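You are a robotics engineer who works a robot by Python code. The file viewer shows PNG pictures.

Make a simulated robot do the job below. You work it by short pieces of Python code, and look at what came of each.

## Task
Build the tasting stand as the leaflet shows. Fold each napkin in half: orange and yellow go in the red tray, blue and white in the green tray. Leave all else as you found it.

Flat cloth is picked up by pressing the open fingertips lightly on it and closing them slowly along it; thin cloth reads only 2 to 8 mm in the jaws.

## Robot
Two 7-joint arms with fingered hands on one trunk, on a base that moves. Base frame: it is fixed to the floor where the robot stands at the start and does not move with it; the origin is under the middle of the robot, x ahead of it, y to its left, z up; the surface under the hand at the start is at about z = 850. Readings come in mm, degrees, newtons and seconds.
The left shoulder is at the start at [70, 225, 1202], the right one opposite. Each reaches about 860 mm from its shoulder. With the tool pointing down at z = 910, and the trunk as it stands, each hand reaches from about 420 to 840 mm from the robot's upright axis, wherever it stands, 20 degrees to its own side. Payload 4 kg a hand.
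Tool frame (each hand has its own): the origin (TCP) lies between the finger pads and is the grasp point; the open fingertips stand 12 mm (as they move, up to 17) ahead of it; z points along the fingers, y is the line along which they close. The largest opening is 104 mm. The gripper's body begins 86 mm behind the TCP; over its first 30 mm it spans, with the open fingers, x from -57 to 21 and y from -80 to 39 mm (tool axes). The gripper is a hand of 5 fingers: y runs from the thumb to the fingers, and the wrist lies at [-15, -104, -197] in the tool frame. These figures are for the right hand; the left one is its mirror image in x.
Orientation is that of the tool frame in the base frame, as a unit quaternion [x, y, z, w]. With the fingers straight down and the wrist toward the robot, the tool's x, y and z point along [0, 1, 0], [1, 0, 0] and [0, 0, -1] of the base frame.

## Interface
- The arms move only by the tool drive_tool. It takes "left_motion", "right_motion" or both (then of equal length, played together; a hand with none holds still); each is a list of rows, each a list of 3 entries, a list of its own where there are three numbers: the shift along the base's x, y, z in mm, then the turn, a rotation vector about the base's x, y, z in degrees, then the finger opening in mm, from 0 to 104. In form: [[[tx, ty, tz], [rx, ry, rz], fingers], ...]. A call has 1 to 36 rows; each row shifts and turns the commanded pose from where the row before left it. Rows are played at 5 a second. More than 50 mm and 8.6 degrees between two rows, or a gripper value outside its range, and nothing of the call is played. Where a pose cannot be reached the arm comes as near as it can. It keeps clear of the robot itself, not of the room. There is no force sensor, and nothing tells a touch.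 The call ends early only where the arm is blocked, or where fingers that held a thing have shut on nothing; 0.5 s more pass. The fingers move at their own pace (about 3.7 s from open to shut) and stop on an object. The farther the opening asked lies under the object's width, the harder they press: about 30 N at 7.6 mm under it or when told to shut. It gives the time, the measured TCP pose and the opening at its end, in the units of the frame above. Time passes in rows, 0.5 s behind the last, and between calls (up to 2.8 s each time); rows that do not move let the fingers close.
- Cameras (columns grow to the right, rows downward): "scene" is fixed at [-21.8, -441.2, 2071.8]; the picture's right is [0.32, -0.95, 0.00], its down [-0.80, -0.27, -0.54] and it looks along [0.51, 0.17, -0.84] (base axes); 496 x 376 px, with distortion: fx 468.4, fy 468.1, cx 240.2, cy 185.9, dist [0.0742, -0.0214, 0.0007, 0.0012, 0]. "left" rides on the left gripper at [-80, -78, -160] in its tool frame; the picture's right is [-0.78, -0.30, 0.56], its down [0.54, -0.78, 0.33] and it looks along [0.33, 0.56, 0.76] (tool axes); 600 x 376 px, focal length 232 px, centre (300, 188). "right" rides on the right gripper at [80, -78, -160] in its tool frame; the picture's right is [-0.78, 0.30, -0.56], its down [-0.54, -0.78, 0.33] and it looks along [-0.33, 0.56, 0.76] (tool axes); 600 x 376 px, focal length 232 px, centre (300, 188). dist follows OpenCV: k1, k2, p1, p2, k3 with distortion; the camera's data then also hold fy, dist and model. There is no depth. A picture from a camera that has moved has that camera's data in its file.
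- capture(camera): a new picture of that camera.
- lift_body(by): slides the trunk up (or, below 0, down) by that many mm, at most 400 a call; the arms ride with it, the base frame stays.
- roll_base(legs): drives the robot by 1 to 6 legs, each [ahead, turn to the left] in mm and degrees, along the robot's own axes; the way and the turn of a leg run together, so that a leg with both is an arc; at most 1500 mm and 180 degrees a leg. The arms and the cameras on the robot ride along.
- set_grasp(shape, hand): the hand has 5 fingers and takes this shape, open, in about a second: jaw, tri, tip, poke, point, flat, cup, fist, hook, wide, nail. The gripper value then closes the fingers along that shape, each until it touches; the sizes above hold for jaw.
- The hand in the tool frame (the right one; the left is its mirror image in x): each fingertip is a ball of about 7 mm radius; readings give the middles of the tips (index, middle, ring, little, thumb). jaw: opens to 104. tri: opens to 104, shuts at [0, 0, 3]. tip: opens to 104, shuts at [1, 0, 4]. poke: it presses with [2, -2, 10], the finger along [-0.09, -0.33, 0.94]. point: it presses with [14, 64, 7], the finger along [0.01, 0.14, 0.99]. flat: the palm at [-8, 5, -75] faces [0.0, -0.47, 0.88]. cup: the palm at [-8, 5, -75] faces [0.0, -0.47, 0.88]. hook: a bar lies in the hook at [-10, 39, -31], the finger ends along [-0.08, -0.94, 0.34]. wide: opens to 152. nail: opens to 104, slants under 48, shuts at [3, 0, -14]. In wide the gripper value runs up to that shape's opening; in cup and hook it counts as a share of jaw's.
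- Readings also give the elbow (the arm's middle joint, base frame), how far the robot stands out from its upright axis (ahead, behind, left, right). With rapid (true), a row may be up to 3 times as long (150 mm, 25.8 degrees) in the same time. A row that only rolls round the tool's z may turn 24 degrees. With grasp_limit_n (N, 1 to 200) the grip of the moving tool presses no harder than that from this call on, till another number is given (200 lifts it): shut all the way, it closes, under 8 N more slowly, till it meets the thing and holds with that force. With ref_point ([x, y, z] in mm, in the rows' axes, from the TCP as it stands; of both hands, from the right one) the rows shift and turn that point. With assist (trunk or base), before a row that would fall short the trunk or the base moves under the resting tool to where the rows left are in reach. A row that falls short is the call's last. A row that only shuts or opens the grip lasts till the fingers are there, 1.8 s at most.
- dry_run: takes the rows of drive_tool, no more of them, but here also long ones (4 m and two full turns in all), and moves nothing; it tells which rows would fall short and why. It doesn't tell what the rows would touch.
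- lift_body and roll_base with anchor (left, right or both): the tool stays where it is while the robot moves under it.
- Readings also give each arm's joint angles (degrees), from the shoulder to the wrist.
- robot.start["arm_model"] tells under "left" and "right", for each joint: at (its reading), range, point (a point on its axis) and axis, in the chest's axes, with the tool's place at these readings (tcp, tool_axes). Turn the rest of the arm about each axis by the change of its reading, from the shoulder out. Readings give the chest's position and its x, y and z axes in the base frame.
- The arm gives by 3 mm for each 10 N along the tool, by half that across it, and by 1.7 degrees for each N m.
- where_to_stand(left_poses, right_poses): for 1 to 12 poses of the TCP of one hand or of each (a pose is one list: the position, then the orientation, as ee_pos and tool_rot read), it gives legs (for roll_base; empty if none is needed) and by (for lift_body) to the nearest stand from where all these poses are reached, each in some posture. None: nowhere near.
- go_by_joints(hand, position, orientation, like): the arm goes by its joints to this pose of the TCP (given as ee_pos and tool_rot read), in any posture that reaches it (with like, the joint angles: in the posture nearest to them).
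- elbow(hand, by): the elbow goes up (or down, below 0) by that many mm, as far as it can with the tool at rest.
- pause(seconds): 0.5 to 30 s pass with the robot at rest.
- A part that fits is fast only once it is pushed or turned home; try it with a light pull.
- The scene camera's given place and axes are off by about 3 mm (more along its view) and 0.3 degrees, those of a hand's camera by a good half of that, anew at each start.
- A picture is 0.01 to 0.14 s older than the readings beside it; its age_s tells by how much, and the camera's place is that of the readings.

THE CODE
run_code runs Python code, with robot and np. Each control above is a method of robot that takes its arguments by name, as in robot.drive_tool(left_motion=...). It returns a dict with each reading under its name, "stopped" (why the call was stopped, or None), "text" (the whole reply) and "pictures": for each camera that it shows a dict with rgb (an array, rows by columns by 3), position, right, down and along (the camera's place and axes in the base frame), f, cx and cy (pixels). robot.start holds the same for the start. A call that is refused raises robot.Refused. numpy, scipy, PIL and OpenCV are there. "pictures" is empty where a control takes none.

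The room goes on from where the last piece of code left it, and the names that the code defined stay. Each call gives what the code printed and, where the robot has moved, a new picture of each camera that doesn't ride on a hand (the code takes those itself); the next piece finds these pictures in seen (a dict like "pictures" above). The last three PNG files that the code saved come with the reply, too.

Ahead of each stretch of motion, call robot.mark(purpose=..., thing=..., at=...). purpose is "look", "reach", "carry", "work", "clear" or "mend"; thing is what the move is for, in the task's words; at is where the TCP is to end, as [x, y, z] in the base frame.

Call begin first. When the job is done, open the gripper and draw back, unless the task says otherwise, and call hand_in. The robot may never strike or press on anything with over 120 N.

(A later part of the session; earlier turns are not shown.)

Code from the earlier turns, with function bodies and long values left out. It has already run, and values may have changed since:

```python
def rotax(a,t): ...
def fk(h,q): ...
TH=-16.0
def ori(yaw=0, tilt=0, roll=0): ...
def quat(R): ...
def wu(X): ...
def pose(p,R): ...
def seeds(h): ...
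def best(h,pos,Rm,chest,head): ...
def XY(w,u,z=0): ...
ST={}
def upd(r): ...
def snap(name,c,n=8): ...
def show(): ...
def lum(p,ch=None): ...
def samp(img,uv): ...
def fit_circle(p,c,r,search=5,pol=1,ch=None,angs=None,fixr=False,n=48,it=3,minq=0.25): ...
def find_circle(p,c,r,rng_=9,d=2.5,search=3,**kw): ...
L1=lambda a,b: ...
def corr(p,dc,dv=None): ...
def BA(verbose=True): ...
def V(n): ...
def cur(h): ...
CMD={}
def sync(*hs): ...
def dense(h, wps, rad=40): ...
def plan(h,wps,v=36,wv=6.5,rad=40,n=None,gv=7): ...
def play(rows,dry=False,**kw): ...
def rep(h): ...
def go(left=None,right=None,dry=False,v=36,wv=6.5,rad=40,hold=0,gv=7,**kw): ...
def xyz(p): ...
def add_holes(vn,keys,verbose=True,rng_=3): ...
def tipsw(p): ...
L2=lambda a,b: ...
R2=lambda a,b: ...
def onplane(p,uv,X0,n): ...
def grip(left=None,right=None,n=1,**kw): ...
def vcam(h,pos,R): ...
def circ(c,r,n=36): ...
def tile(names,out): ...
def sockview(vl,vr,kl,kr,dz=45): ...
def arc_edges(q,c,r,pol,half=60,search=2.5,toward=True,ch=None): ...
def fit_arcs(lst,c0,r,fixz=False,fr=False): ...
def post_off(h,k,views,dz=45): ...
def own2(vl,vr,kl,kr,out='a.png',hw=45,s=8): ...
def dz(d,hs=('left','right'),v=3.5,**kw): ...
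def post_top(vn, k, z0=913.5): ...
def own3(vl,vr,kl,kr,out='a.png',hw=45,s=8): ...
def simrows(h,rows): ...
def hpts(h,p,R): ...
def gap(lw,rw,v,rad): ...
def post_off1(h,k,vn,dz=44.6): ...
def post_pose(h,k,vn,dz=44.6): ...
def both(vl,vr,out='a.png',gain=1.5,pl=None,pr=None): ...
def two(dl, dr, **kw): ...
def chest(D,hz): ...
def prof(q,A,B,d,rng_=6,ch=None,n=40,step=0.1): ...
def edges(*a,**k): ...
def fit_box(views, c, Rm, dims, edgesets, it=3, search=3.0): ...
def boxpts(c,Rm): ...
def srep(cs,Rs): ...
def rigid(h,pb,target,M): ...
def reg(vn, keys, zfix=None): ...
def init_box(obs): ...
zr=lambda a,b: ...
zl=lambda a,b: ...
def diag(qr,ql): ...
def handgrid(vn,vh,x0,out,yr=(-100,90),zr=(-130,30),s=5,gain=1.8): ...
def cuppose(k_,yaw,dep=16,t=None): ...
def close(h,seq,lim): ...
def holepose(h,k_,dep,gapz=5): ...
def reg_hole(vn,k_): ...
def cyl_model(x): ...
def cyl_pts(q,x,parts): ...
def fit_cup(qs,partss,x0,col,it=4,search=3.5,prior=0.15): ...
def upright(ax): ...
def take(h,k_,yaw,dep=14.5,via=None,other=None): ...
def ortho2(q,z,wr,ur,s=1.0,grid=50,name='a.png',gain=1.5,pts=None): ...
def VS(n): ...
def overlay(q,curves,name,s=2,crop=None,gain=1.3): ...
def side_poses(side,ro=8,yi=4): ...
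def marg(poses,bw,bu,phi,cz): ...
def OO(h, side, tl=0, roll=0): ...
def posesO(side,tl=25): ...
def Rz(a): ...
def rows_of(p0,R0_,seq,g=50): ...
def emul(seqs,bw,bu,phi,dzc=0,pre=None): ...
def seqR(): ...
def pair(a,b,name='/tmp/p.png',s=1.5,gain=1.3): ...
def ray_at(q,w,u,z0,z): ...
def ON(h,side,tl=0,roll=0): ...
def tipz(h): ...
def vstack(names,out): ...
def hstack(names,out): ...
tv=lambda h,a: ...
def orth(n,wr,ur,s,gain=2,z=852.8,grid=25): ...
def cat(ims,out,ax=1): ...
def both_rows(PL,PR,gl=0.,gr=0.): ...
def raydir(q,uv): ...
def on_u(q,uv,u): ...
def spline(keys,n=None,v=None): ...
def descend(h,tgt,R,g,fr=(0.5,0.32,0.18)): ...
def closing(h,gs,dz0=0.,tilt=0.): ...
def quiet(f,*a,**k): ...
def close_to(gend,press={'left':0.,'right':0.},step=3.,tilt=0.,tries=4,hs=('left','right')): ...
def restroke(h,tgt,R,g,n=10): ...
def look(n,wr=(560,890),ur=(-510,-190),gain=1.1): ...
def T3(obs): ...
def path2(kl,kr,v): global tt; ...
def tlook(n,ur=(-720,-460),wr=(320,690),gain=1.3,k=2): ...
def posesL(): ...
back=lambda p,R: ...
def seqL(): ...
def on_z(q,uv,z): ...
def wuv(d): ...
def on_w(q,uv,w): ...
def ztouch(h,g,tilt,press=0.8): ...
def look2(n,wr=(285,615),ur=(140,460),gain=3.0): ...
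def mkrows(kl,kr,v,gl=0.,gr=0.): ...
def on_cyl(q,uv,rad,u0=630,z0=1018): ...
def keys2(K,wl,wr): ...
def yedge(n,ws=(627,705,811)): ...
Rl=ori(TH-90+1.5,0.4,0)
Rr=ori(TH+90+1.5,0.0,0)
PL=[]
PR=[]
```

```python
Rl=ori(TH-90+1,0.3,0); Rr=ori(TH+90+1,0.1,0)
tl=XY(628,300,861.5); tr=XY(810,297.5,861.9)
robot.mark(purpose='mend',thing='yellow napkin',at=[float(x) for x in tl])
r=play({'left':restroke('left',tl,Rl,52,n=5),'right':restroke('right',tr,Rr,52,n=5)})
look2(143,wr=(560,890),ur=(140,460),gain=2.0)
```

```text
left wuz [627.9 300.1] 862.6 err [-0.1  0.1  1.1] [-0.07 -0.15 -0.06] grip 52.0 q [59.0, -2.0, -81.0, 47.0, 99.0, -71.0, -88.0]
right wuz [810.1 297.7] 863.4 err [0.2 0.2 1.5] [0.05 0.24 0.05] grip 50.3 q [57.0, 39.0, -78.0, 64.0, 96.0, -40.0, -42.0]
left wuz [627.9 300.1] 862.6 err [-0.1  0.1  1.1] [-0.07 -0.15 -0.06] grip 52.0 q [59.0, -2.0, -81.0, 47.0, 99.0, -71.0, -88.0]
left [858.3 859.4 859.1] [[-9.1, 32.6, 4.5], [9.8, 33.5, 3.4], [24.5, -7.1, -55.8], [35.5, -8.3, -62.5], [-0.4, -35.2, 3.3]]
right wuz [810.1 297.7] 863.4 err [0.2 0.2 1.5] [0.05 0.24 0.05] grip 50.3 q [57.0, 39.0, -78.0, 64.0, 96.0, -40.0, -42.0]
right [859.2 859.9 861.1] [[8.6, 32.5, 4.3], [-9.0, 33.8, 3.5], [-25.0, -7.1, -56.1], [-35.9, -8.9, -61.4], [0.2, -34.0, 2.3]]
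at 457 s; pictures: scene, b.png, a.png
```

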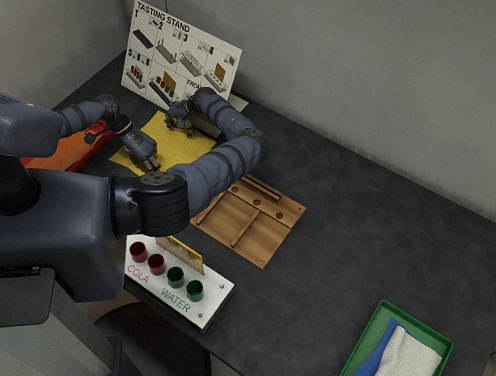

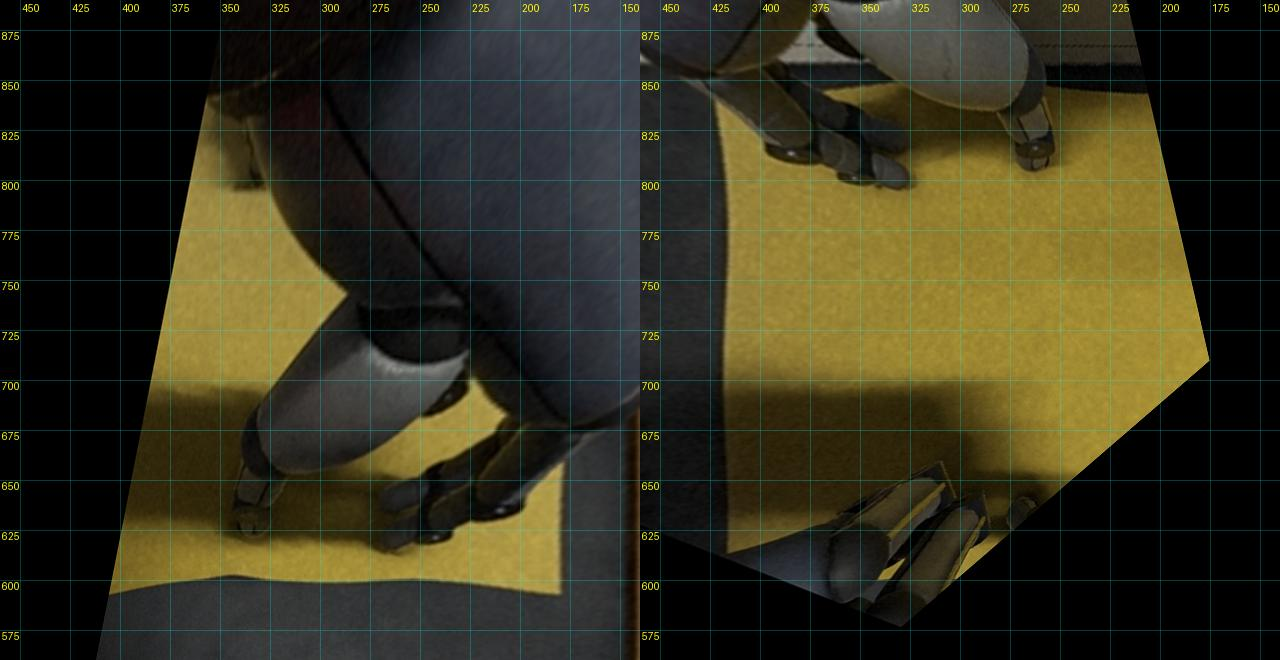

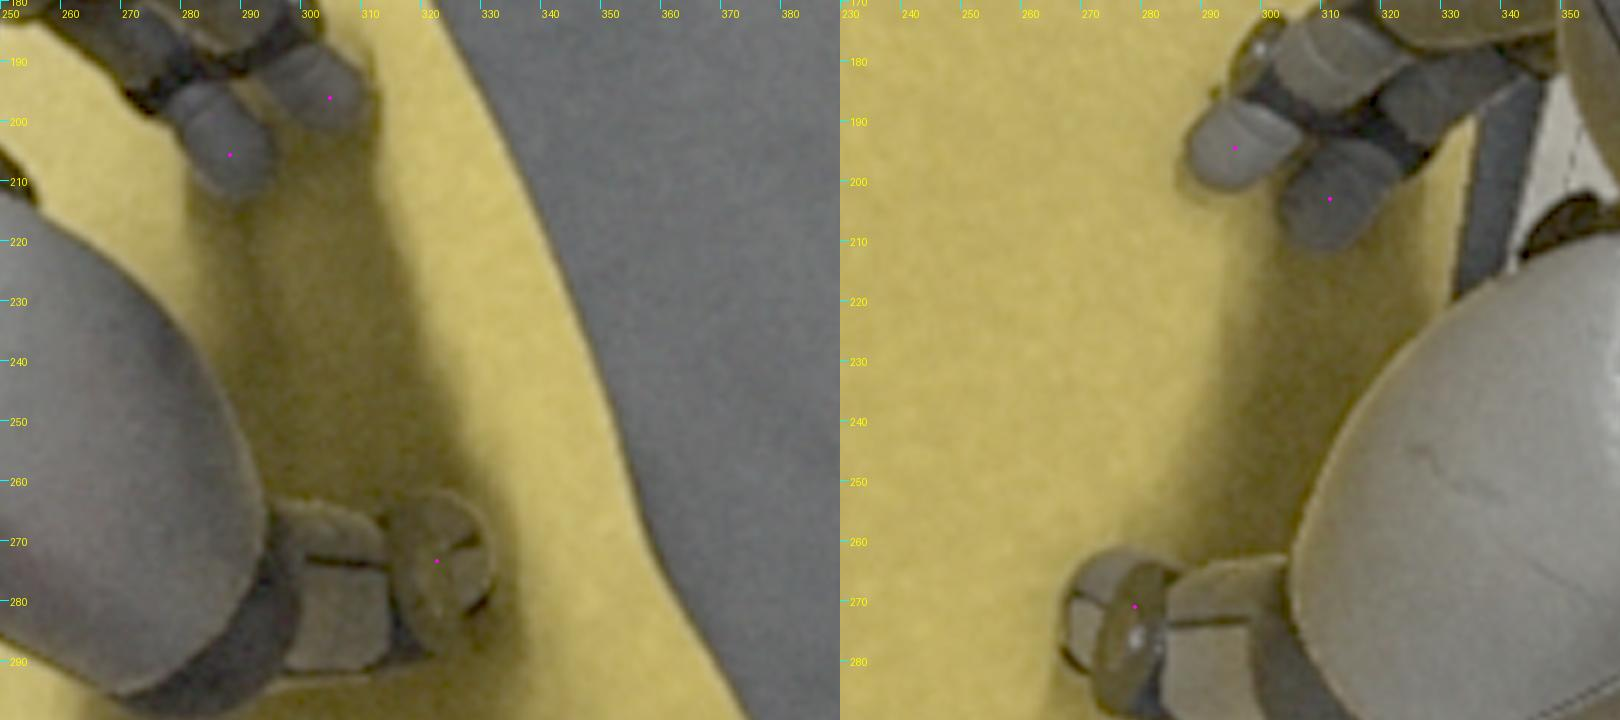

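```python
PL=[];PR=[]
for g in (49,49,46,46,43,43,40,40,37,37,34,34,31,31):
    s=(52-g)*0.45
    PL.append((XY(628,300-s,861.6),ori(TH-90+1,0.5,0),g)); PR.append((XY(810,297.5+s,862.0),ori(TH+90+1,0.8,0),g))
robot.mark(purpose='reach',thing='yellow napkin',at=[float(x) for x in PL[-1][0]])
r=play(both_rows(PL,PR))
look2(144,wr=(560,890),ur=(140,460),gain=2.0)
```

```text
left wuz [627.4 290.7] 862.7 err [-0.6  0.3  1.1] [ 0.03 -0.07 -0.06] grip 31.8 q [58.0, -2.0, -81.0, 48.0, 98.0, -71.0, -87.0]
right wuz [810.6 306.4] 862.5 err [ 0.5 -0.7  0.5] [-0.09  0.12 -0.06] grip 25.2 q [57.0, 38.0, -78.0, 63.0, 96.0, -39.0, -42.0]
left wuz [627.4 290.7] 862.7 err [-0.6  0.3  1.1] [ 0.03 -0.07 -0.06] grip 31.8 q [58.0, -2.0, -81.0, 48.0, 98.0, -71.0, -87.0]
left [858.9 858.7 859.3] [[-8.6, 24.0, 4.0], [8.8, 23.0, 4.2], [25.2, -7.2, -54.9], [37.0, -9.0, -61.0], [1.0, -23.0, 3.2]]
right wuz [810.6 306.4] 862.5 err [ 0.5 -0.7  0.5] [-0.09  0.12 -0.06] grip 25.2 q [57.0, 38.0, -78.0, 63.0, 96.0, -39.0, -42.0]
right [859.8 859.9 860.8] [[8.3, 15.2, 2.9], [-8.6, 15.5, 2.8], [-25.5, -7.6, -58.4], [-35.0, -7.8, -65.3], [0.1, -16.4, 1.5]]
at 460 s; pictures: scene, b.png, a.png
```

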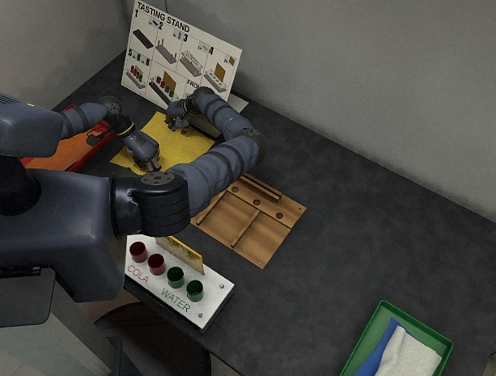

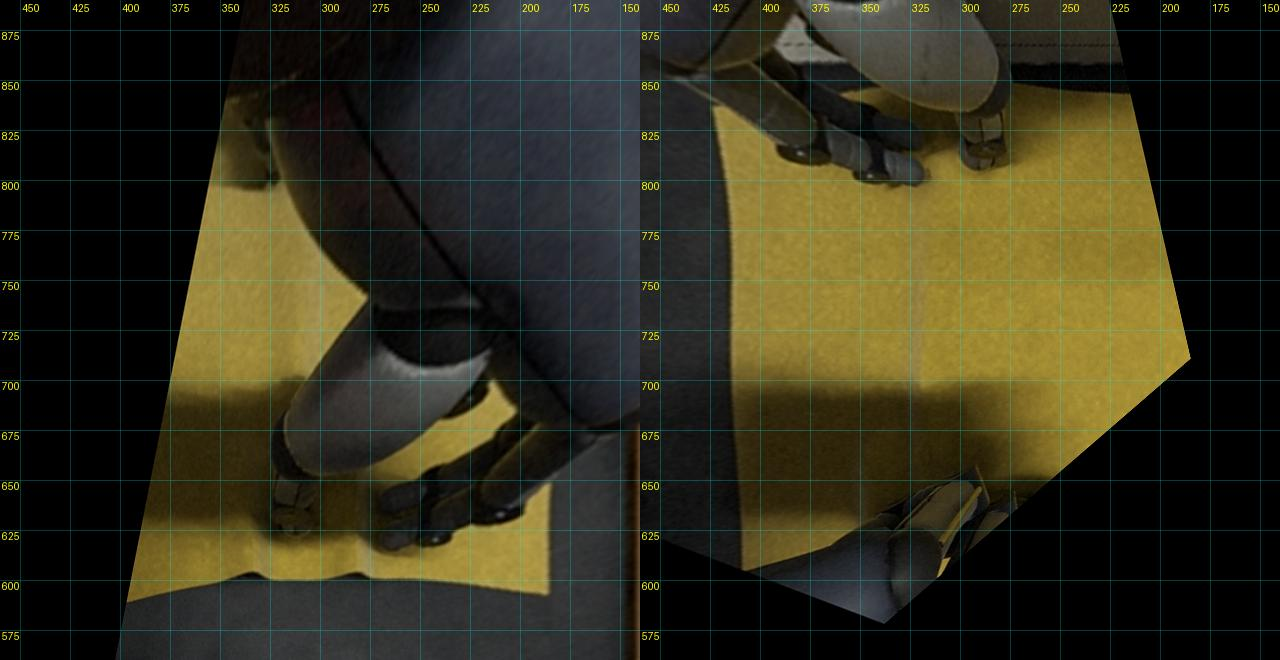

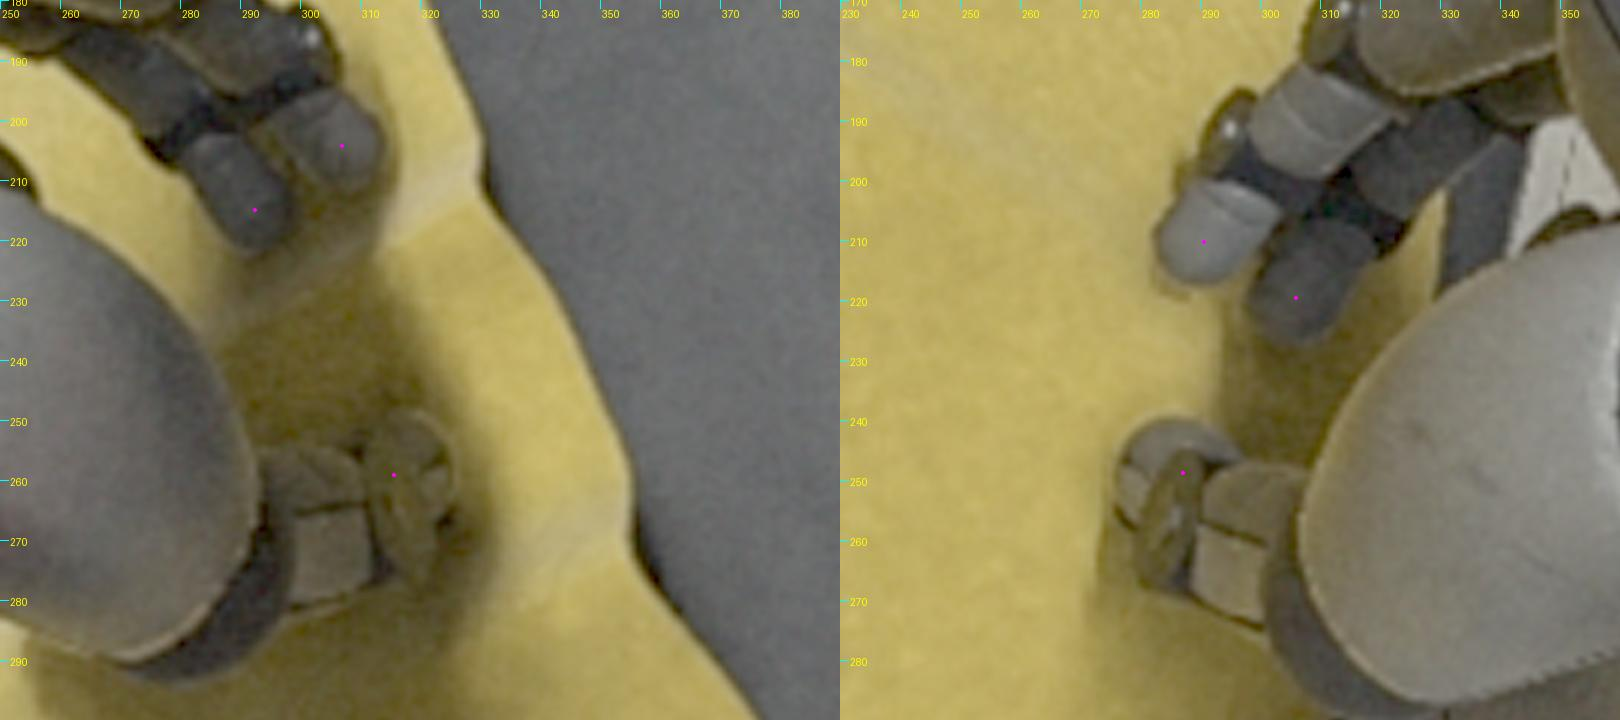

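```python
PL=[]
for g in (28,28,25,25,22,22,19,19,16,16):
    s=(52-g)*0.45
    PL.append((XY(628,300-s,861.9),ori(TH-90+1,0.9,0),g))
robot.mark(purpose='reach',thing='yellow napkin',at=[float(x) for x in PL[-1][0]])
r=play({'left':rows_of(*CMD['left'],PL)})
look2(145,wr=(560,890),ur=(140,460),gain=2.0)
```

```text
left wuz [627.4 283.7] 862.3 err [-0.6  0.1  0.4] [ 0.03 -0.47 -0.06] grip 11.1 q [58.0, -3.0, -81.0, 49.0, 98.0, -70.0, -87.0]
left wuz [627.4 283.7] 862.3 err [-0.6  0.1  0.4] [ 0.03 -0.47 -0.06] grip 11.1 q [58.0, -3.0, -81.0, 49.0, 98.0, -70.0, -87.0]
left [858.7 859.2 861.4] [[-8.4, 8.6, 3.6], [8.6, 10.2, 3.3], [24.8, -7.2, -62.6], [36.1, -6.7, -69.1], [-1.1, -7.6, 0.8]]
right wuz [810.6 307.7] 863.3 err [0.8 0.6 1.3] [ 0.01 -0.01 -0.06] grip 21.2 q [57.0, 38.0, -78.0, 63.0, 96.0, -39.0, -42.0]
right [860.6 859.7 859.7] [[8.2, 17.1, 2.9], [-9.1, 17.0, 3.8], [-25.0, -7.8, -57.4], [-36.1, -8.3, -63.4], [-0.5, -16.7, 3.4]]
at 463 s; pictures: scene, b.png, a.png
```

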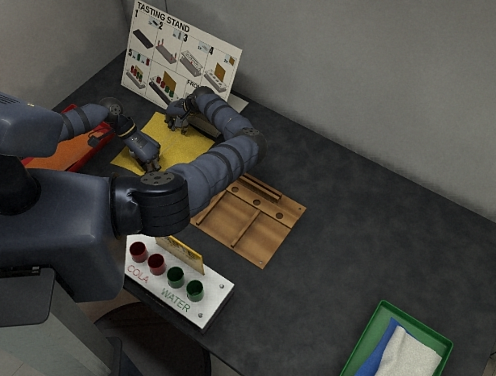

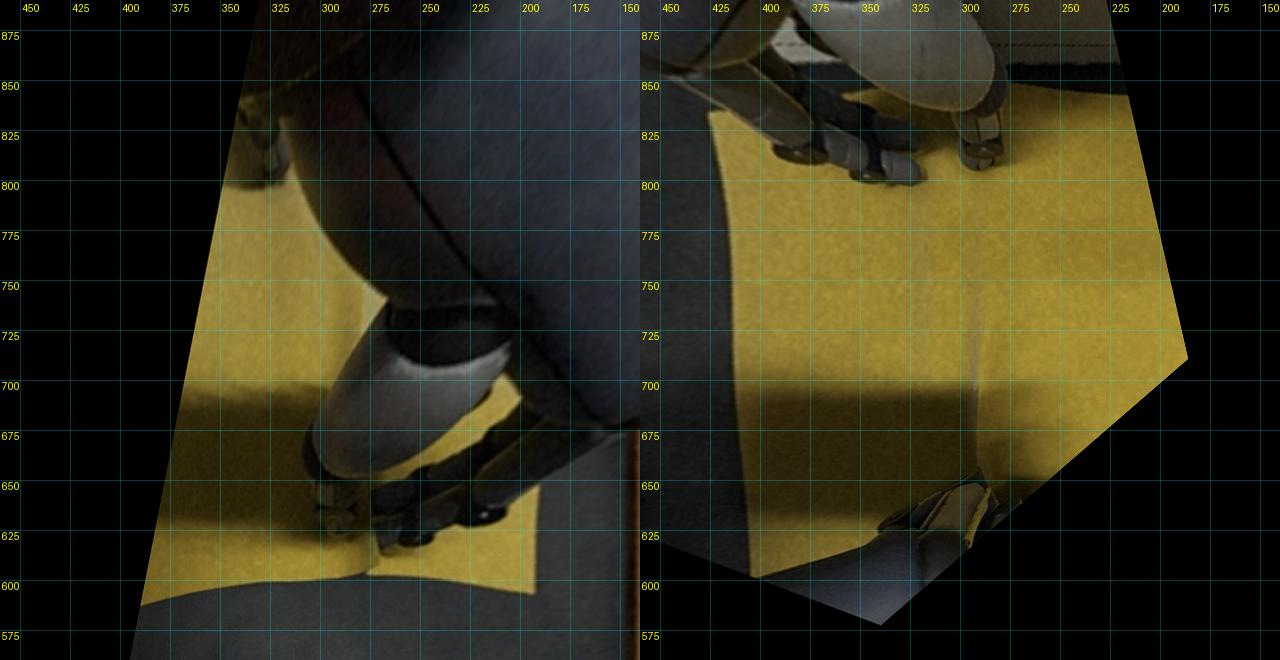

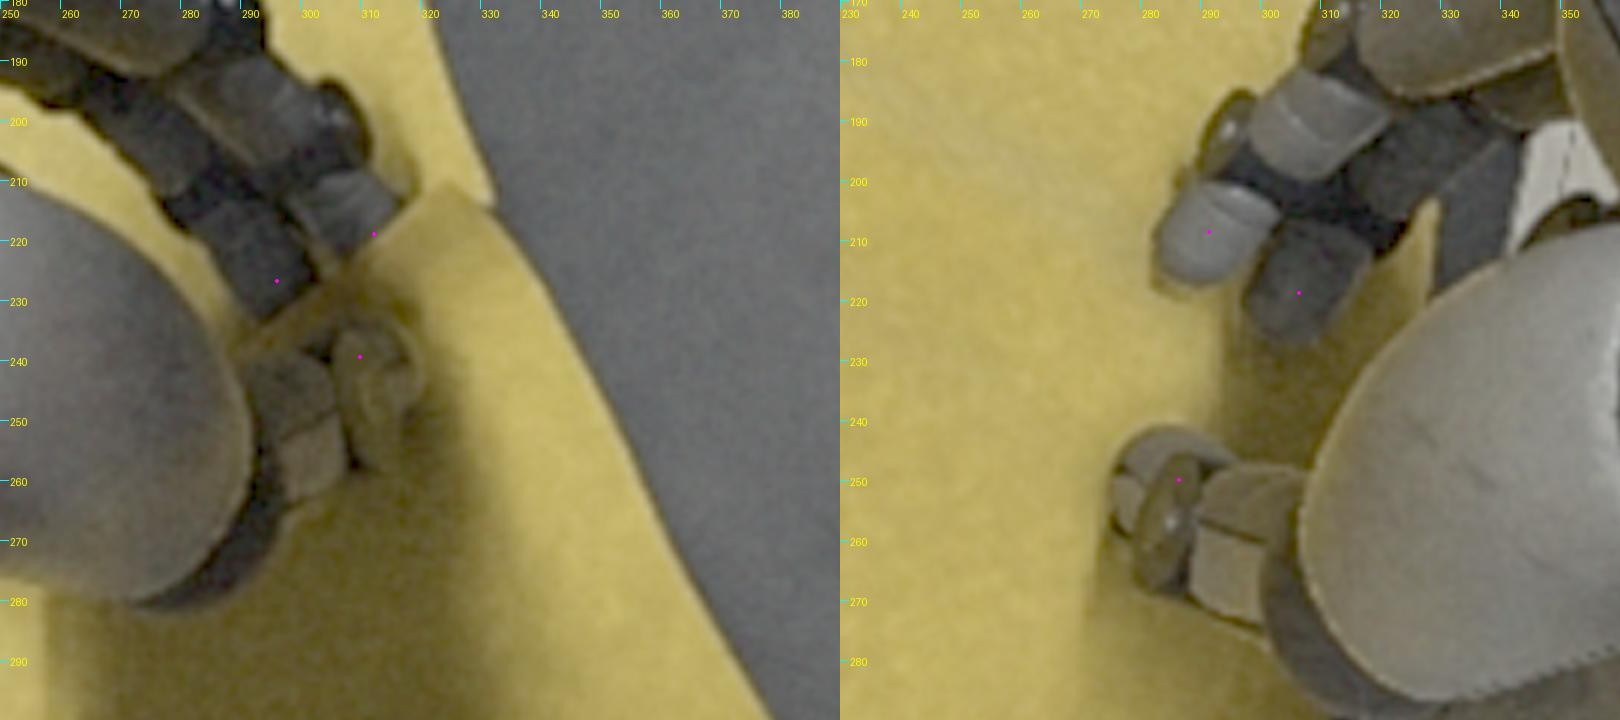

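```python
def lp(g,z,tilt,uf=273.5,w=628): return (XY(w,uf+g/2+7.3,z),ori(TH-90+1,tilt,0),g)
PL=[(XY(628,283.9,865),ori(TH-90+1,-2,0),14),lp(17,867,-4),lp(22,867,-4),lp(27,867,-3),lp(32,866.5,-2),lp(33,864.5,0),lp(33,862.4,1.5),lp(33,862.4,1.5)]
for g in (30,30,27,27,24,24,21,21,18,18): PL.append(lp(g,862.3,1.5))
robot.mark(purpose='mend',thing='yellow napkin',at=[float(x) for x in PL[-1][0]])
r=play({'left':rows_of(*CMD['left'],PL)})
look2(146,wr=(560,890),ur=(140,460),gain=2.0)
```

```text
left wuz [627.5 290.3] 862.2 err [-0.4  0.6 -0.1] [ 0.08 -0.21 -0.06] grip 16.0 q [59.0, -2.0, -83.0, 48.0, 101.0, -70.0, -88.0]
left wuz [627.5 290.3] 862.2 err [-0.4  0.6 -0.1] [ 0.08 -0.21 -0.06] grip 16.0 q [59.0, -2.0, -83.0, 48.0, 101.0, -70.0, -88.0]
left [859.2 859.2 859.9] [[-7.3, 13.8, 3.3], [8.9, 14.0, 3.4], [24.3, -7.2, -57.5], [35.7, -8.3, -64.3], [0.4, -11.6, 2.0]]
right wuz [810.5 307.8] 863.3 err [0.8 0.7 1.3] [ 0.01 -0.01 -0.06] grip 21.2 q [57.0, 38.0, -78.0, 63.0, 96.0, -39.0, -42.0]
right [860.6 859.7 859.7] [[8.2, 17.1, 2.9], [-9.1, 17.0, 3.8], [-25.0, -7.8, -57.4], [-36.1, -8.3, -63.4], [-0.5, -16.7, 3.4]]
at 467 s; pictures: scene, b.png, a.png
```

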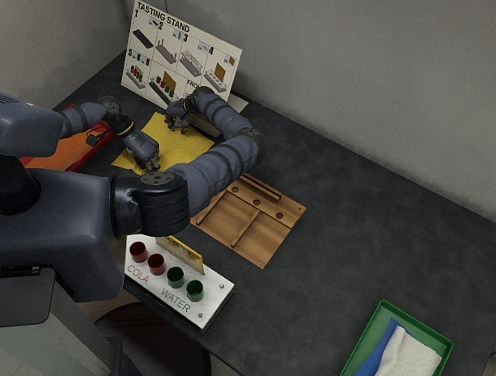

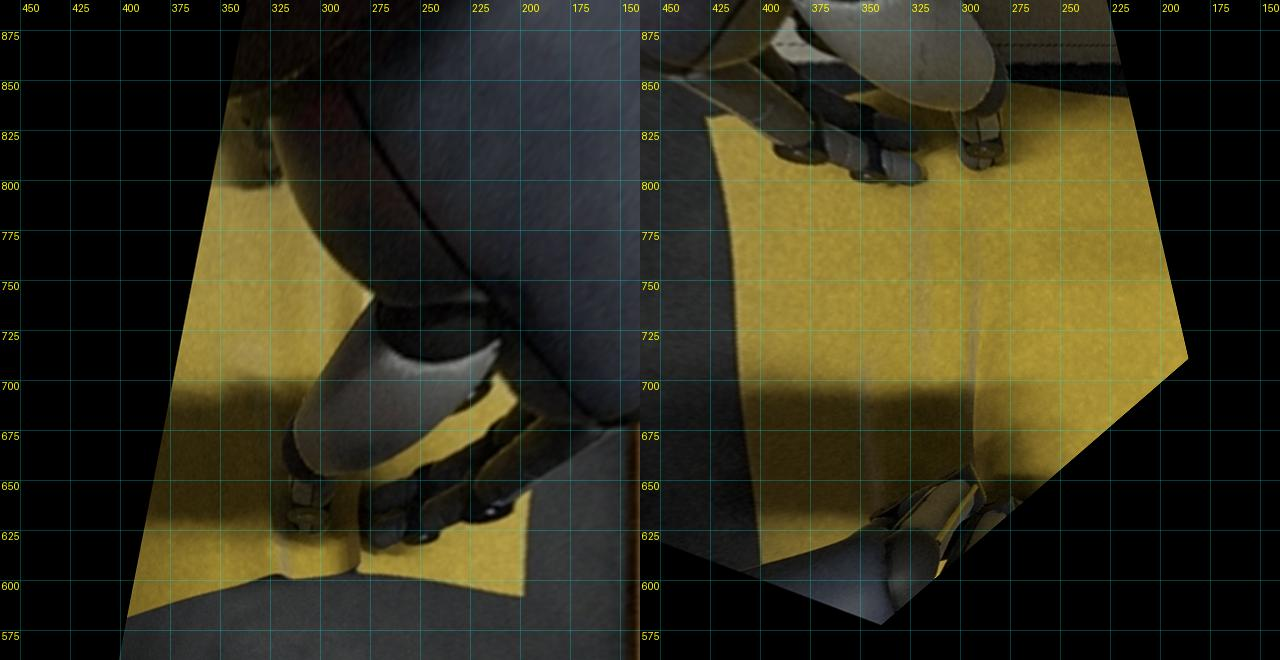

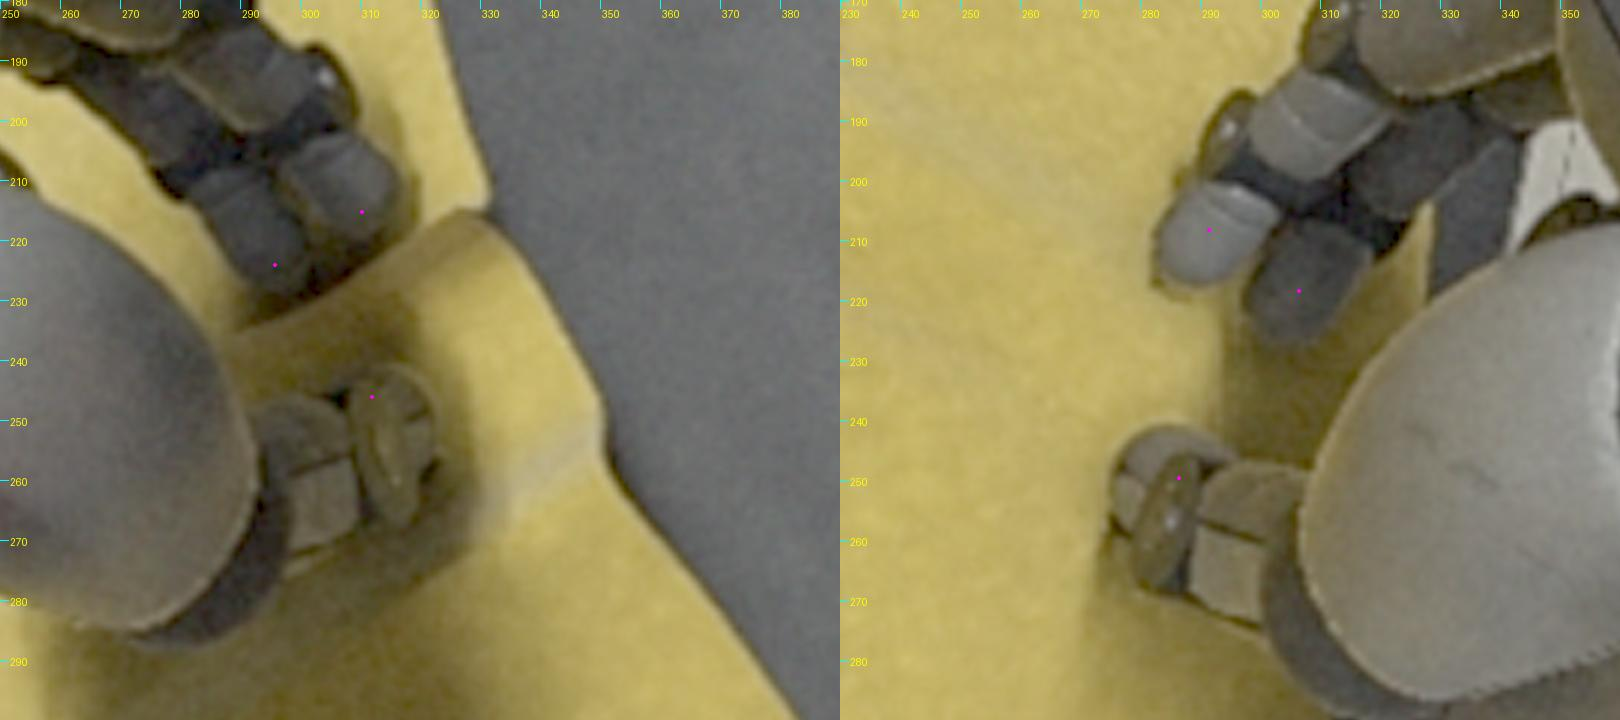

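```python
Rl=ori(TH-90+1,3.5,0)
PL=[(XY(628,289.5,862.0),Rl,18),(XY(628,287.5,861.8),Rl,18),(XY(628,286,861.7),Rl,15),(XY(628,284.5,861.6),Rl,15),(XY(628,283,861.5),Rl,12),(XY(628,282,861.5),Rl,0)]+[(XY(628,281.5,861.5),Rl,0)]*4
robot.mark(purpose='reach',thing='yellow napkin',at=[float(x) for x in PL[-1][0]])
r=play({'left':rows_of(*CMD['left'],PL)},grasp_limit_n=12)
look2(147,wr=(560,890),ur=(140,460),gain=2.0)
```

```text
left wuz [627.7 282.2] 862.1 err [-0.1  0.7  0.6] [ 0.15 -0.02  0.05] grip 5.6 q [58.0, -3.0, -82.0, 47.0, 102.0, -70.0, -90.0]
left wuz [627.7 282.2] 862.1 err [-0.1  0.7  0.6] [ 0.15 -0.02  0.05] grip 5.6 q [58.0, -3.0, -82.0, 47.0, 102.0, -70.0, -90.0]
left [858.7 859.8 859.5] [[-8.5, 8.6, 3.9], [8.3, 9.1, 2.8], [24.9, -3.6, -64.5], [37.9, -4.3, -69.9], [-1.0, -4.5, 2.3]]
right wuz [810.6 307.7] 863.3 err [0.8 0.6 1.3] [ 0.01 -0.01 -0.06] grip 21.2 q [57.0, 38.0, -78.0, 63.0, 96.0, -39.0, -42.0]
right [860.6 859.7 859.7] [[8.2, 17.1, 2.9], [-9.1, 17.0, 3.8], [-25.0, -7.8, -57.4], [-36.1, -8.3, -63.4], [-0.5, -16.7, 3.4]]
at 470 s; pictures: scene, b.png, a.png
```

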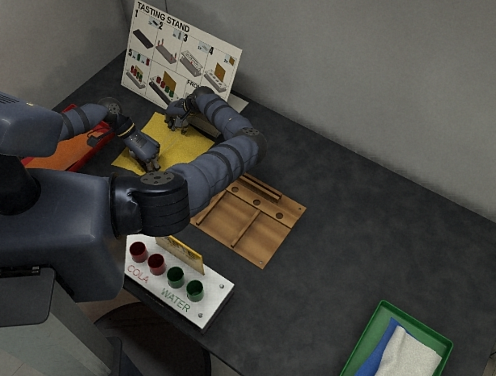

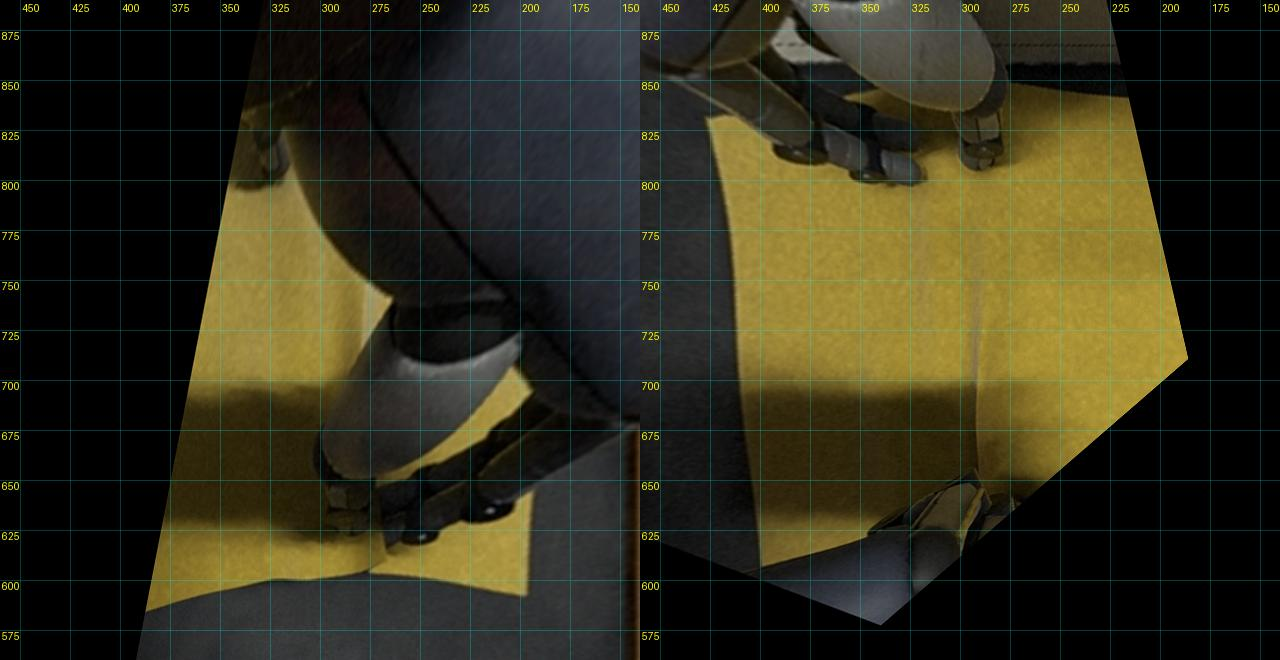

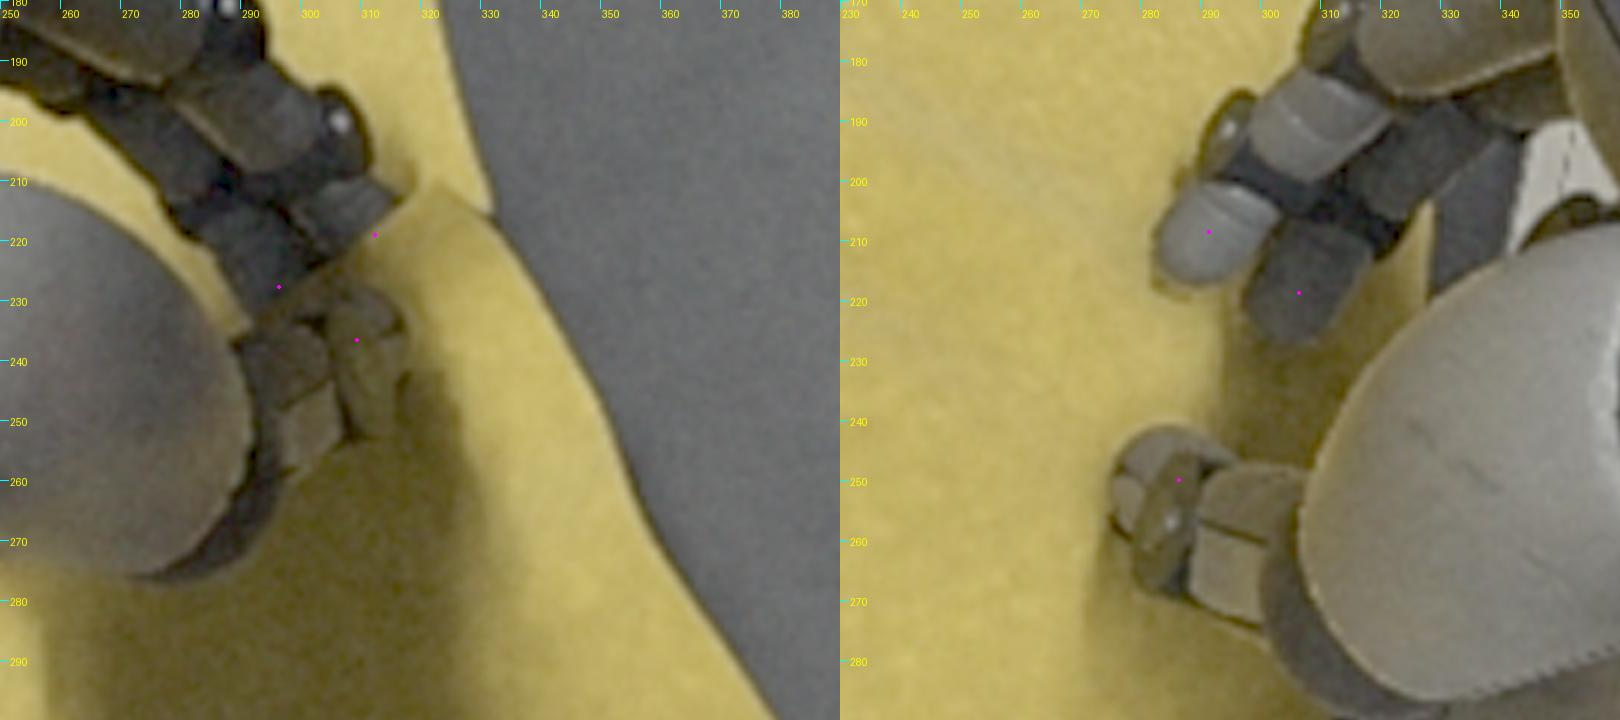

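```python
p0,R0_=CMD['left']
PL=[(XY(628,281.5+s,861.5+z),ori(TH-90+1,t,0),0) for s,z,t in ((0,2,3.5),(0.5,5,3),(1.5,9,2),(3,14,1),(4.5,18,0),(5,20,0))]
Rr=ori(TH+90+1,0.3,0)
PR=[(XY(810,u,z),Rr,g) for u,z,g in ((307,866,21),(306,872,27),(304,878,33),(302,883,38),(301,886,42),(300,887,42))]
robot.mark(purpose='work',thing='yellow napkin',at=[float(x) for x in PL[-1][0]])
r=play(both_rows(PL,PR))
look2(148,wr=(560,890),ur=(140,460),gain=2.0); pair('148l','148r',gain=1.3)
```

```text
left wuz [627.9 286.7] 881.4 err [-0.   0.2 -0.1] [ 0.08 -0.24  0.07] grip 5.3 q [61.0, -1.0, -83.0, 53.0, 100.0, -70.0, -83.0]
right wuz [810.7 300.2] 886.3 err [ 0.7 -0.  -0.7] [-0.15  0.29 -0.06] grip 42.2 q [59.0, 41.0, -78.0, 68.0, 94.0, -41.0, -38.0]
left wuz [627.9 286.7] 881.4 err [-0.   0.2 -0.1] [ 0.08 -0.24  0.07] grip 5.3 q [61.0, -1.0, -83.0, 53.0, 100.0, -70.0, -83.0]
left [877.4 878.5 880.8] [[-8.5, 8.6, 3.9], [9.2, 7.4, 2.9], [24.9, -3.6, -64.5], [37.9, -4.3, -69.9], [-0.5, -5.9, 0.6]]
right wuz [810.7 300.2] 886.3 err [ 0.7 -0.  -0.7] [-0.15  0.29 -0.06] grip 42.2 q [59.0, 41.0, -78.0, 68.0, 94.0, -41.0, -38.0]
right [882.5 883.2 883.8] [[8.1, 27.8, 3.9], [-8.8, 27.6, 3.1], [-24.5, -7.3, -55.6], [-36.1, -8.1, -62.2], [0.8, -28.9, 2.5]]
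at 474 s; pictures: scene, b.png, a.png, p.png
```

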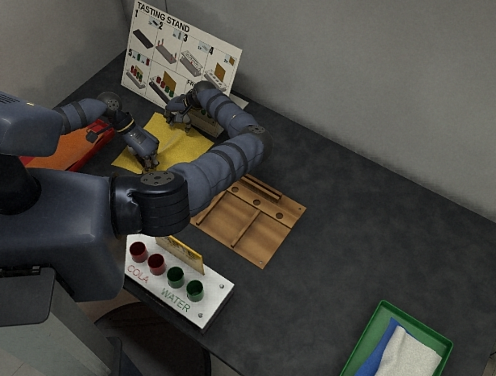

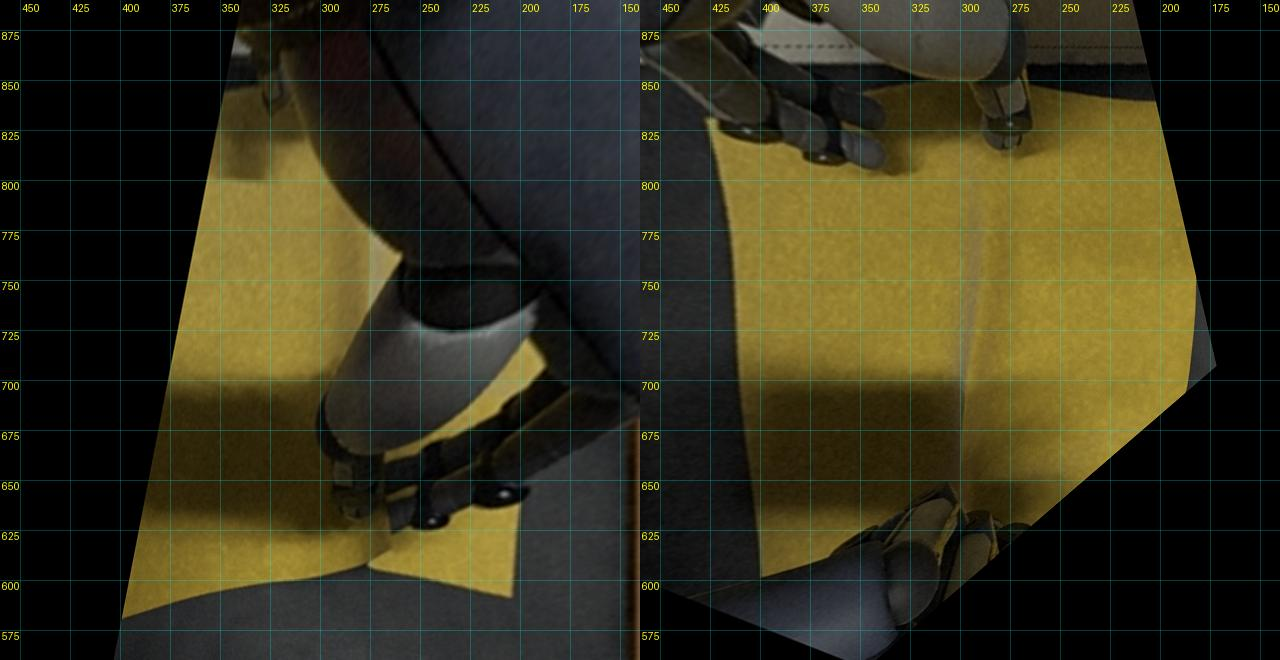

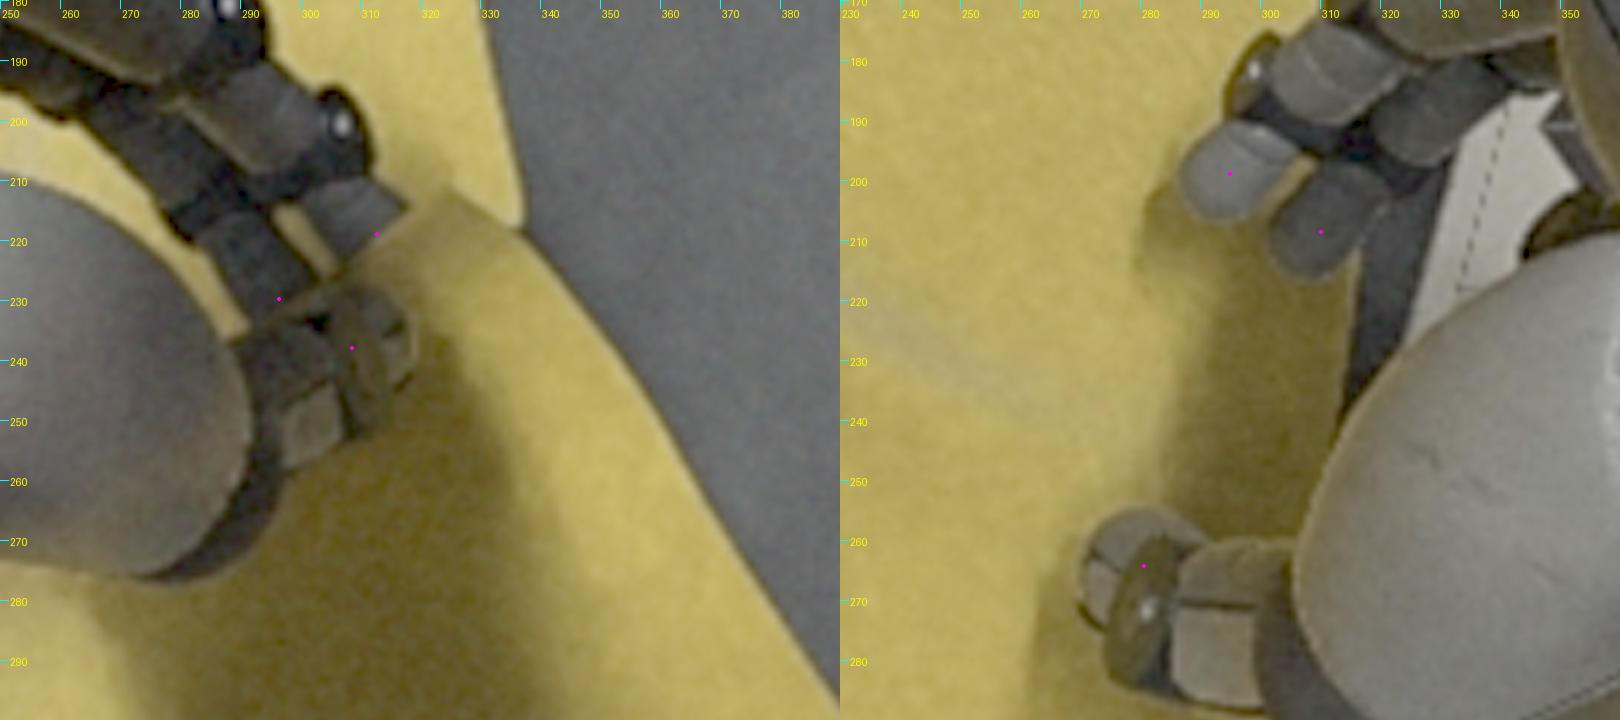

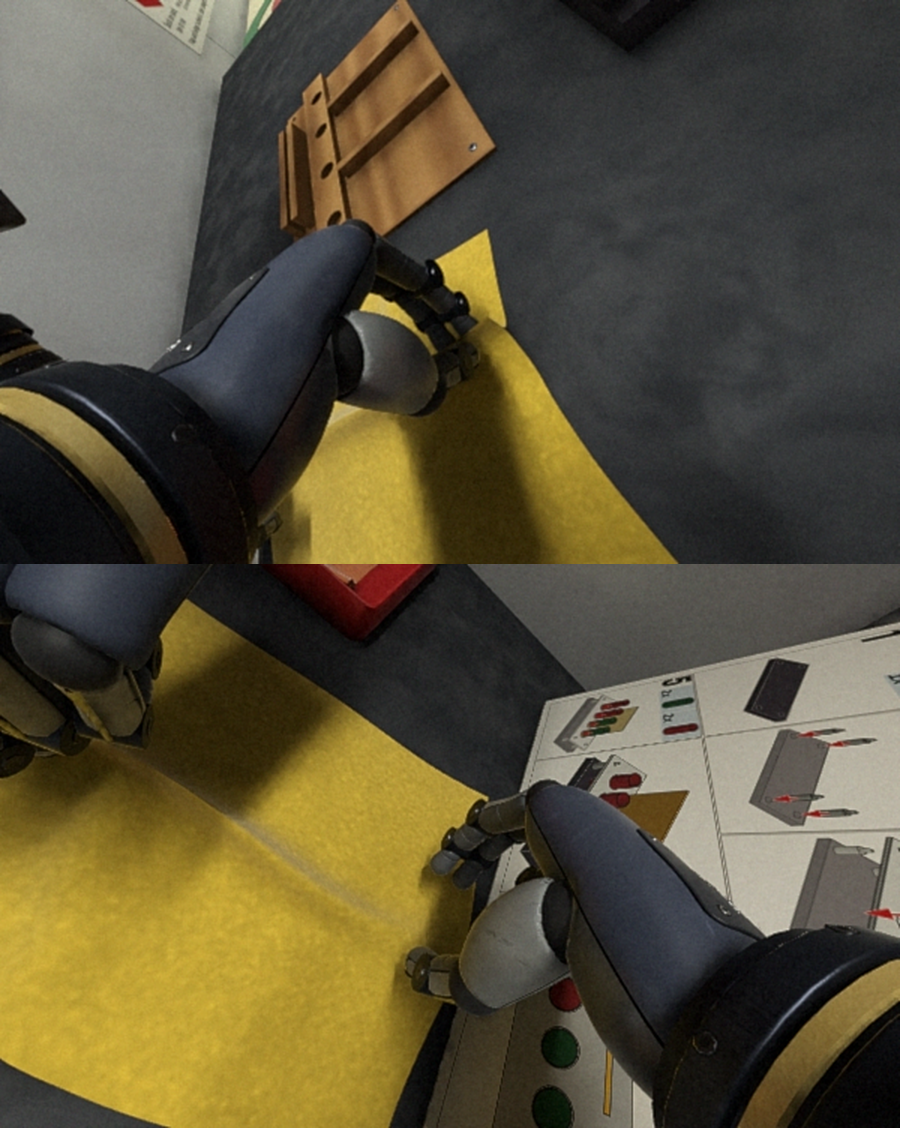

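```python
Rr=ori(TH+90,-0.6,0)
PR=[(XY(807,299.5,882),Rr,48),(XY(804,299,875),Rr,54),(XY(803,298.7,868),Rr,57),(XY(803,298.7,864),Rr,57),(XY(803,298.7,861.9),Rr,57),(XY(803,298.7,861.9),Rr,57)]
for g in (54,54,51,51,48,48,45,45,42,42,39,39,36,36,33,33):
    PR.append((XY(803,298.7-(57-g)*0.4,862.0),Rr,g))
robot.mark(purpose='reach',thing='yellow napkin',at=[float(x) for x in PR[-1][0]])
r=play({'right':rows_of(*CMD['right'],PR)})
look2(149,wr=(560,890),ur=(140,460),gain=2.0)
```

```text
right wuz [803.5 290. ] 863.7 err [0.7 0.7 1.7] [0.14 0.01 0.13] grip 31.3 q [57.0, 41.0, -80.0, 68.0, 94.0, -38.0, -38.0]
left wuz [627.4 286.9] 881.7 err [-0.4  0.5  0.2] [ 0.07 -0.36  0.07] grip 5.4 q [61.0, -1.0, -83.0, 53.0, 100.0, -70.0, -83.0]
left [877.7 878.8 881.1] [[-7.4, 7.5, 3.9], [9.2, 7.4, 2.9], [24.9, -3.6, -64.5], [37.9, -4.3, -69.9], [-0.5, -5.9, 0.6]]
right wuz [803.5 290. ] 863.7 err [0.7 0.7 1.7] [0.14 0.01 0.13] grip 31.3 q [57.0, 41.0, -80.0, 68.0, 94.0, -38.0, -38.0]
right [859.6 859.7 861.3] [[8.6, 22.1, 3.9], [-7.5, 25.1, 3.8], [-24.5, -7.3, -55.6], [-36.1, -8.1, -62.2], [-0.3, -23.2, 2.6]]
at 479 s; pictures: scene, b.png, a.png
```

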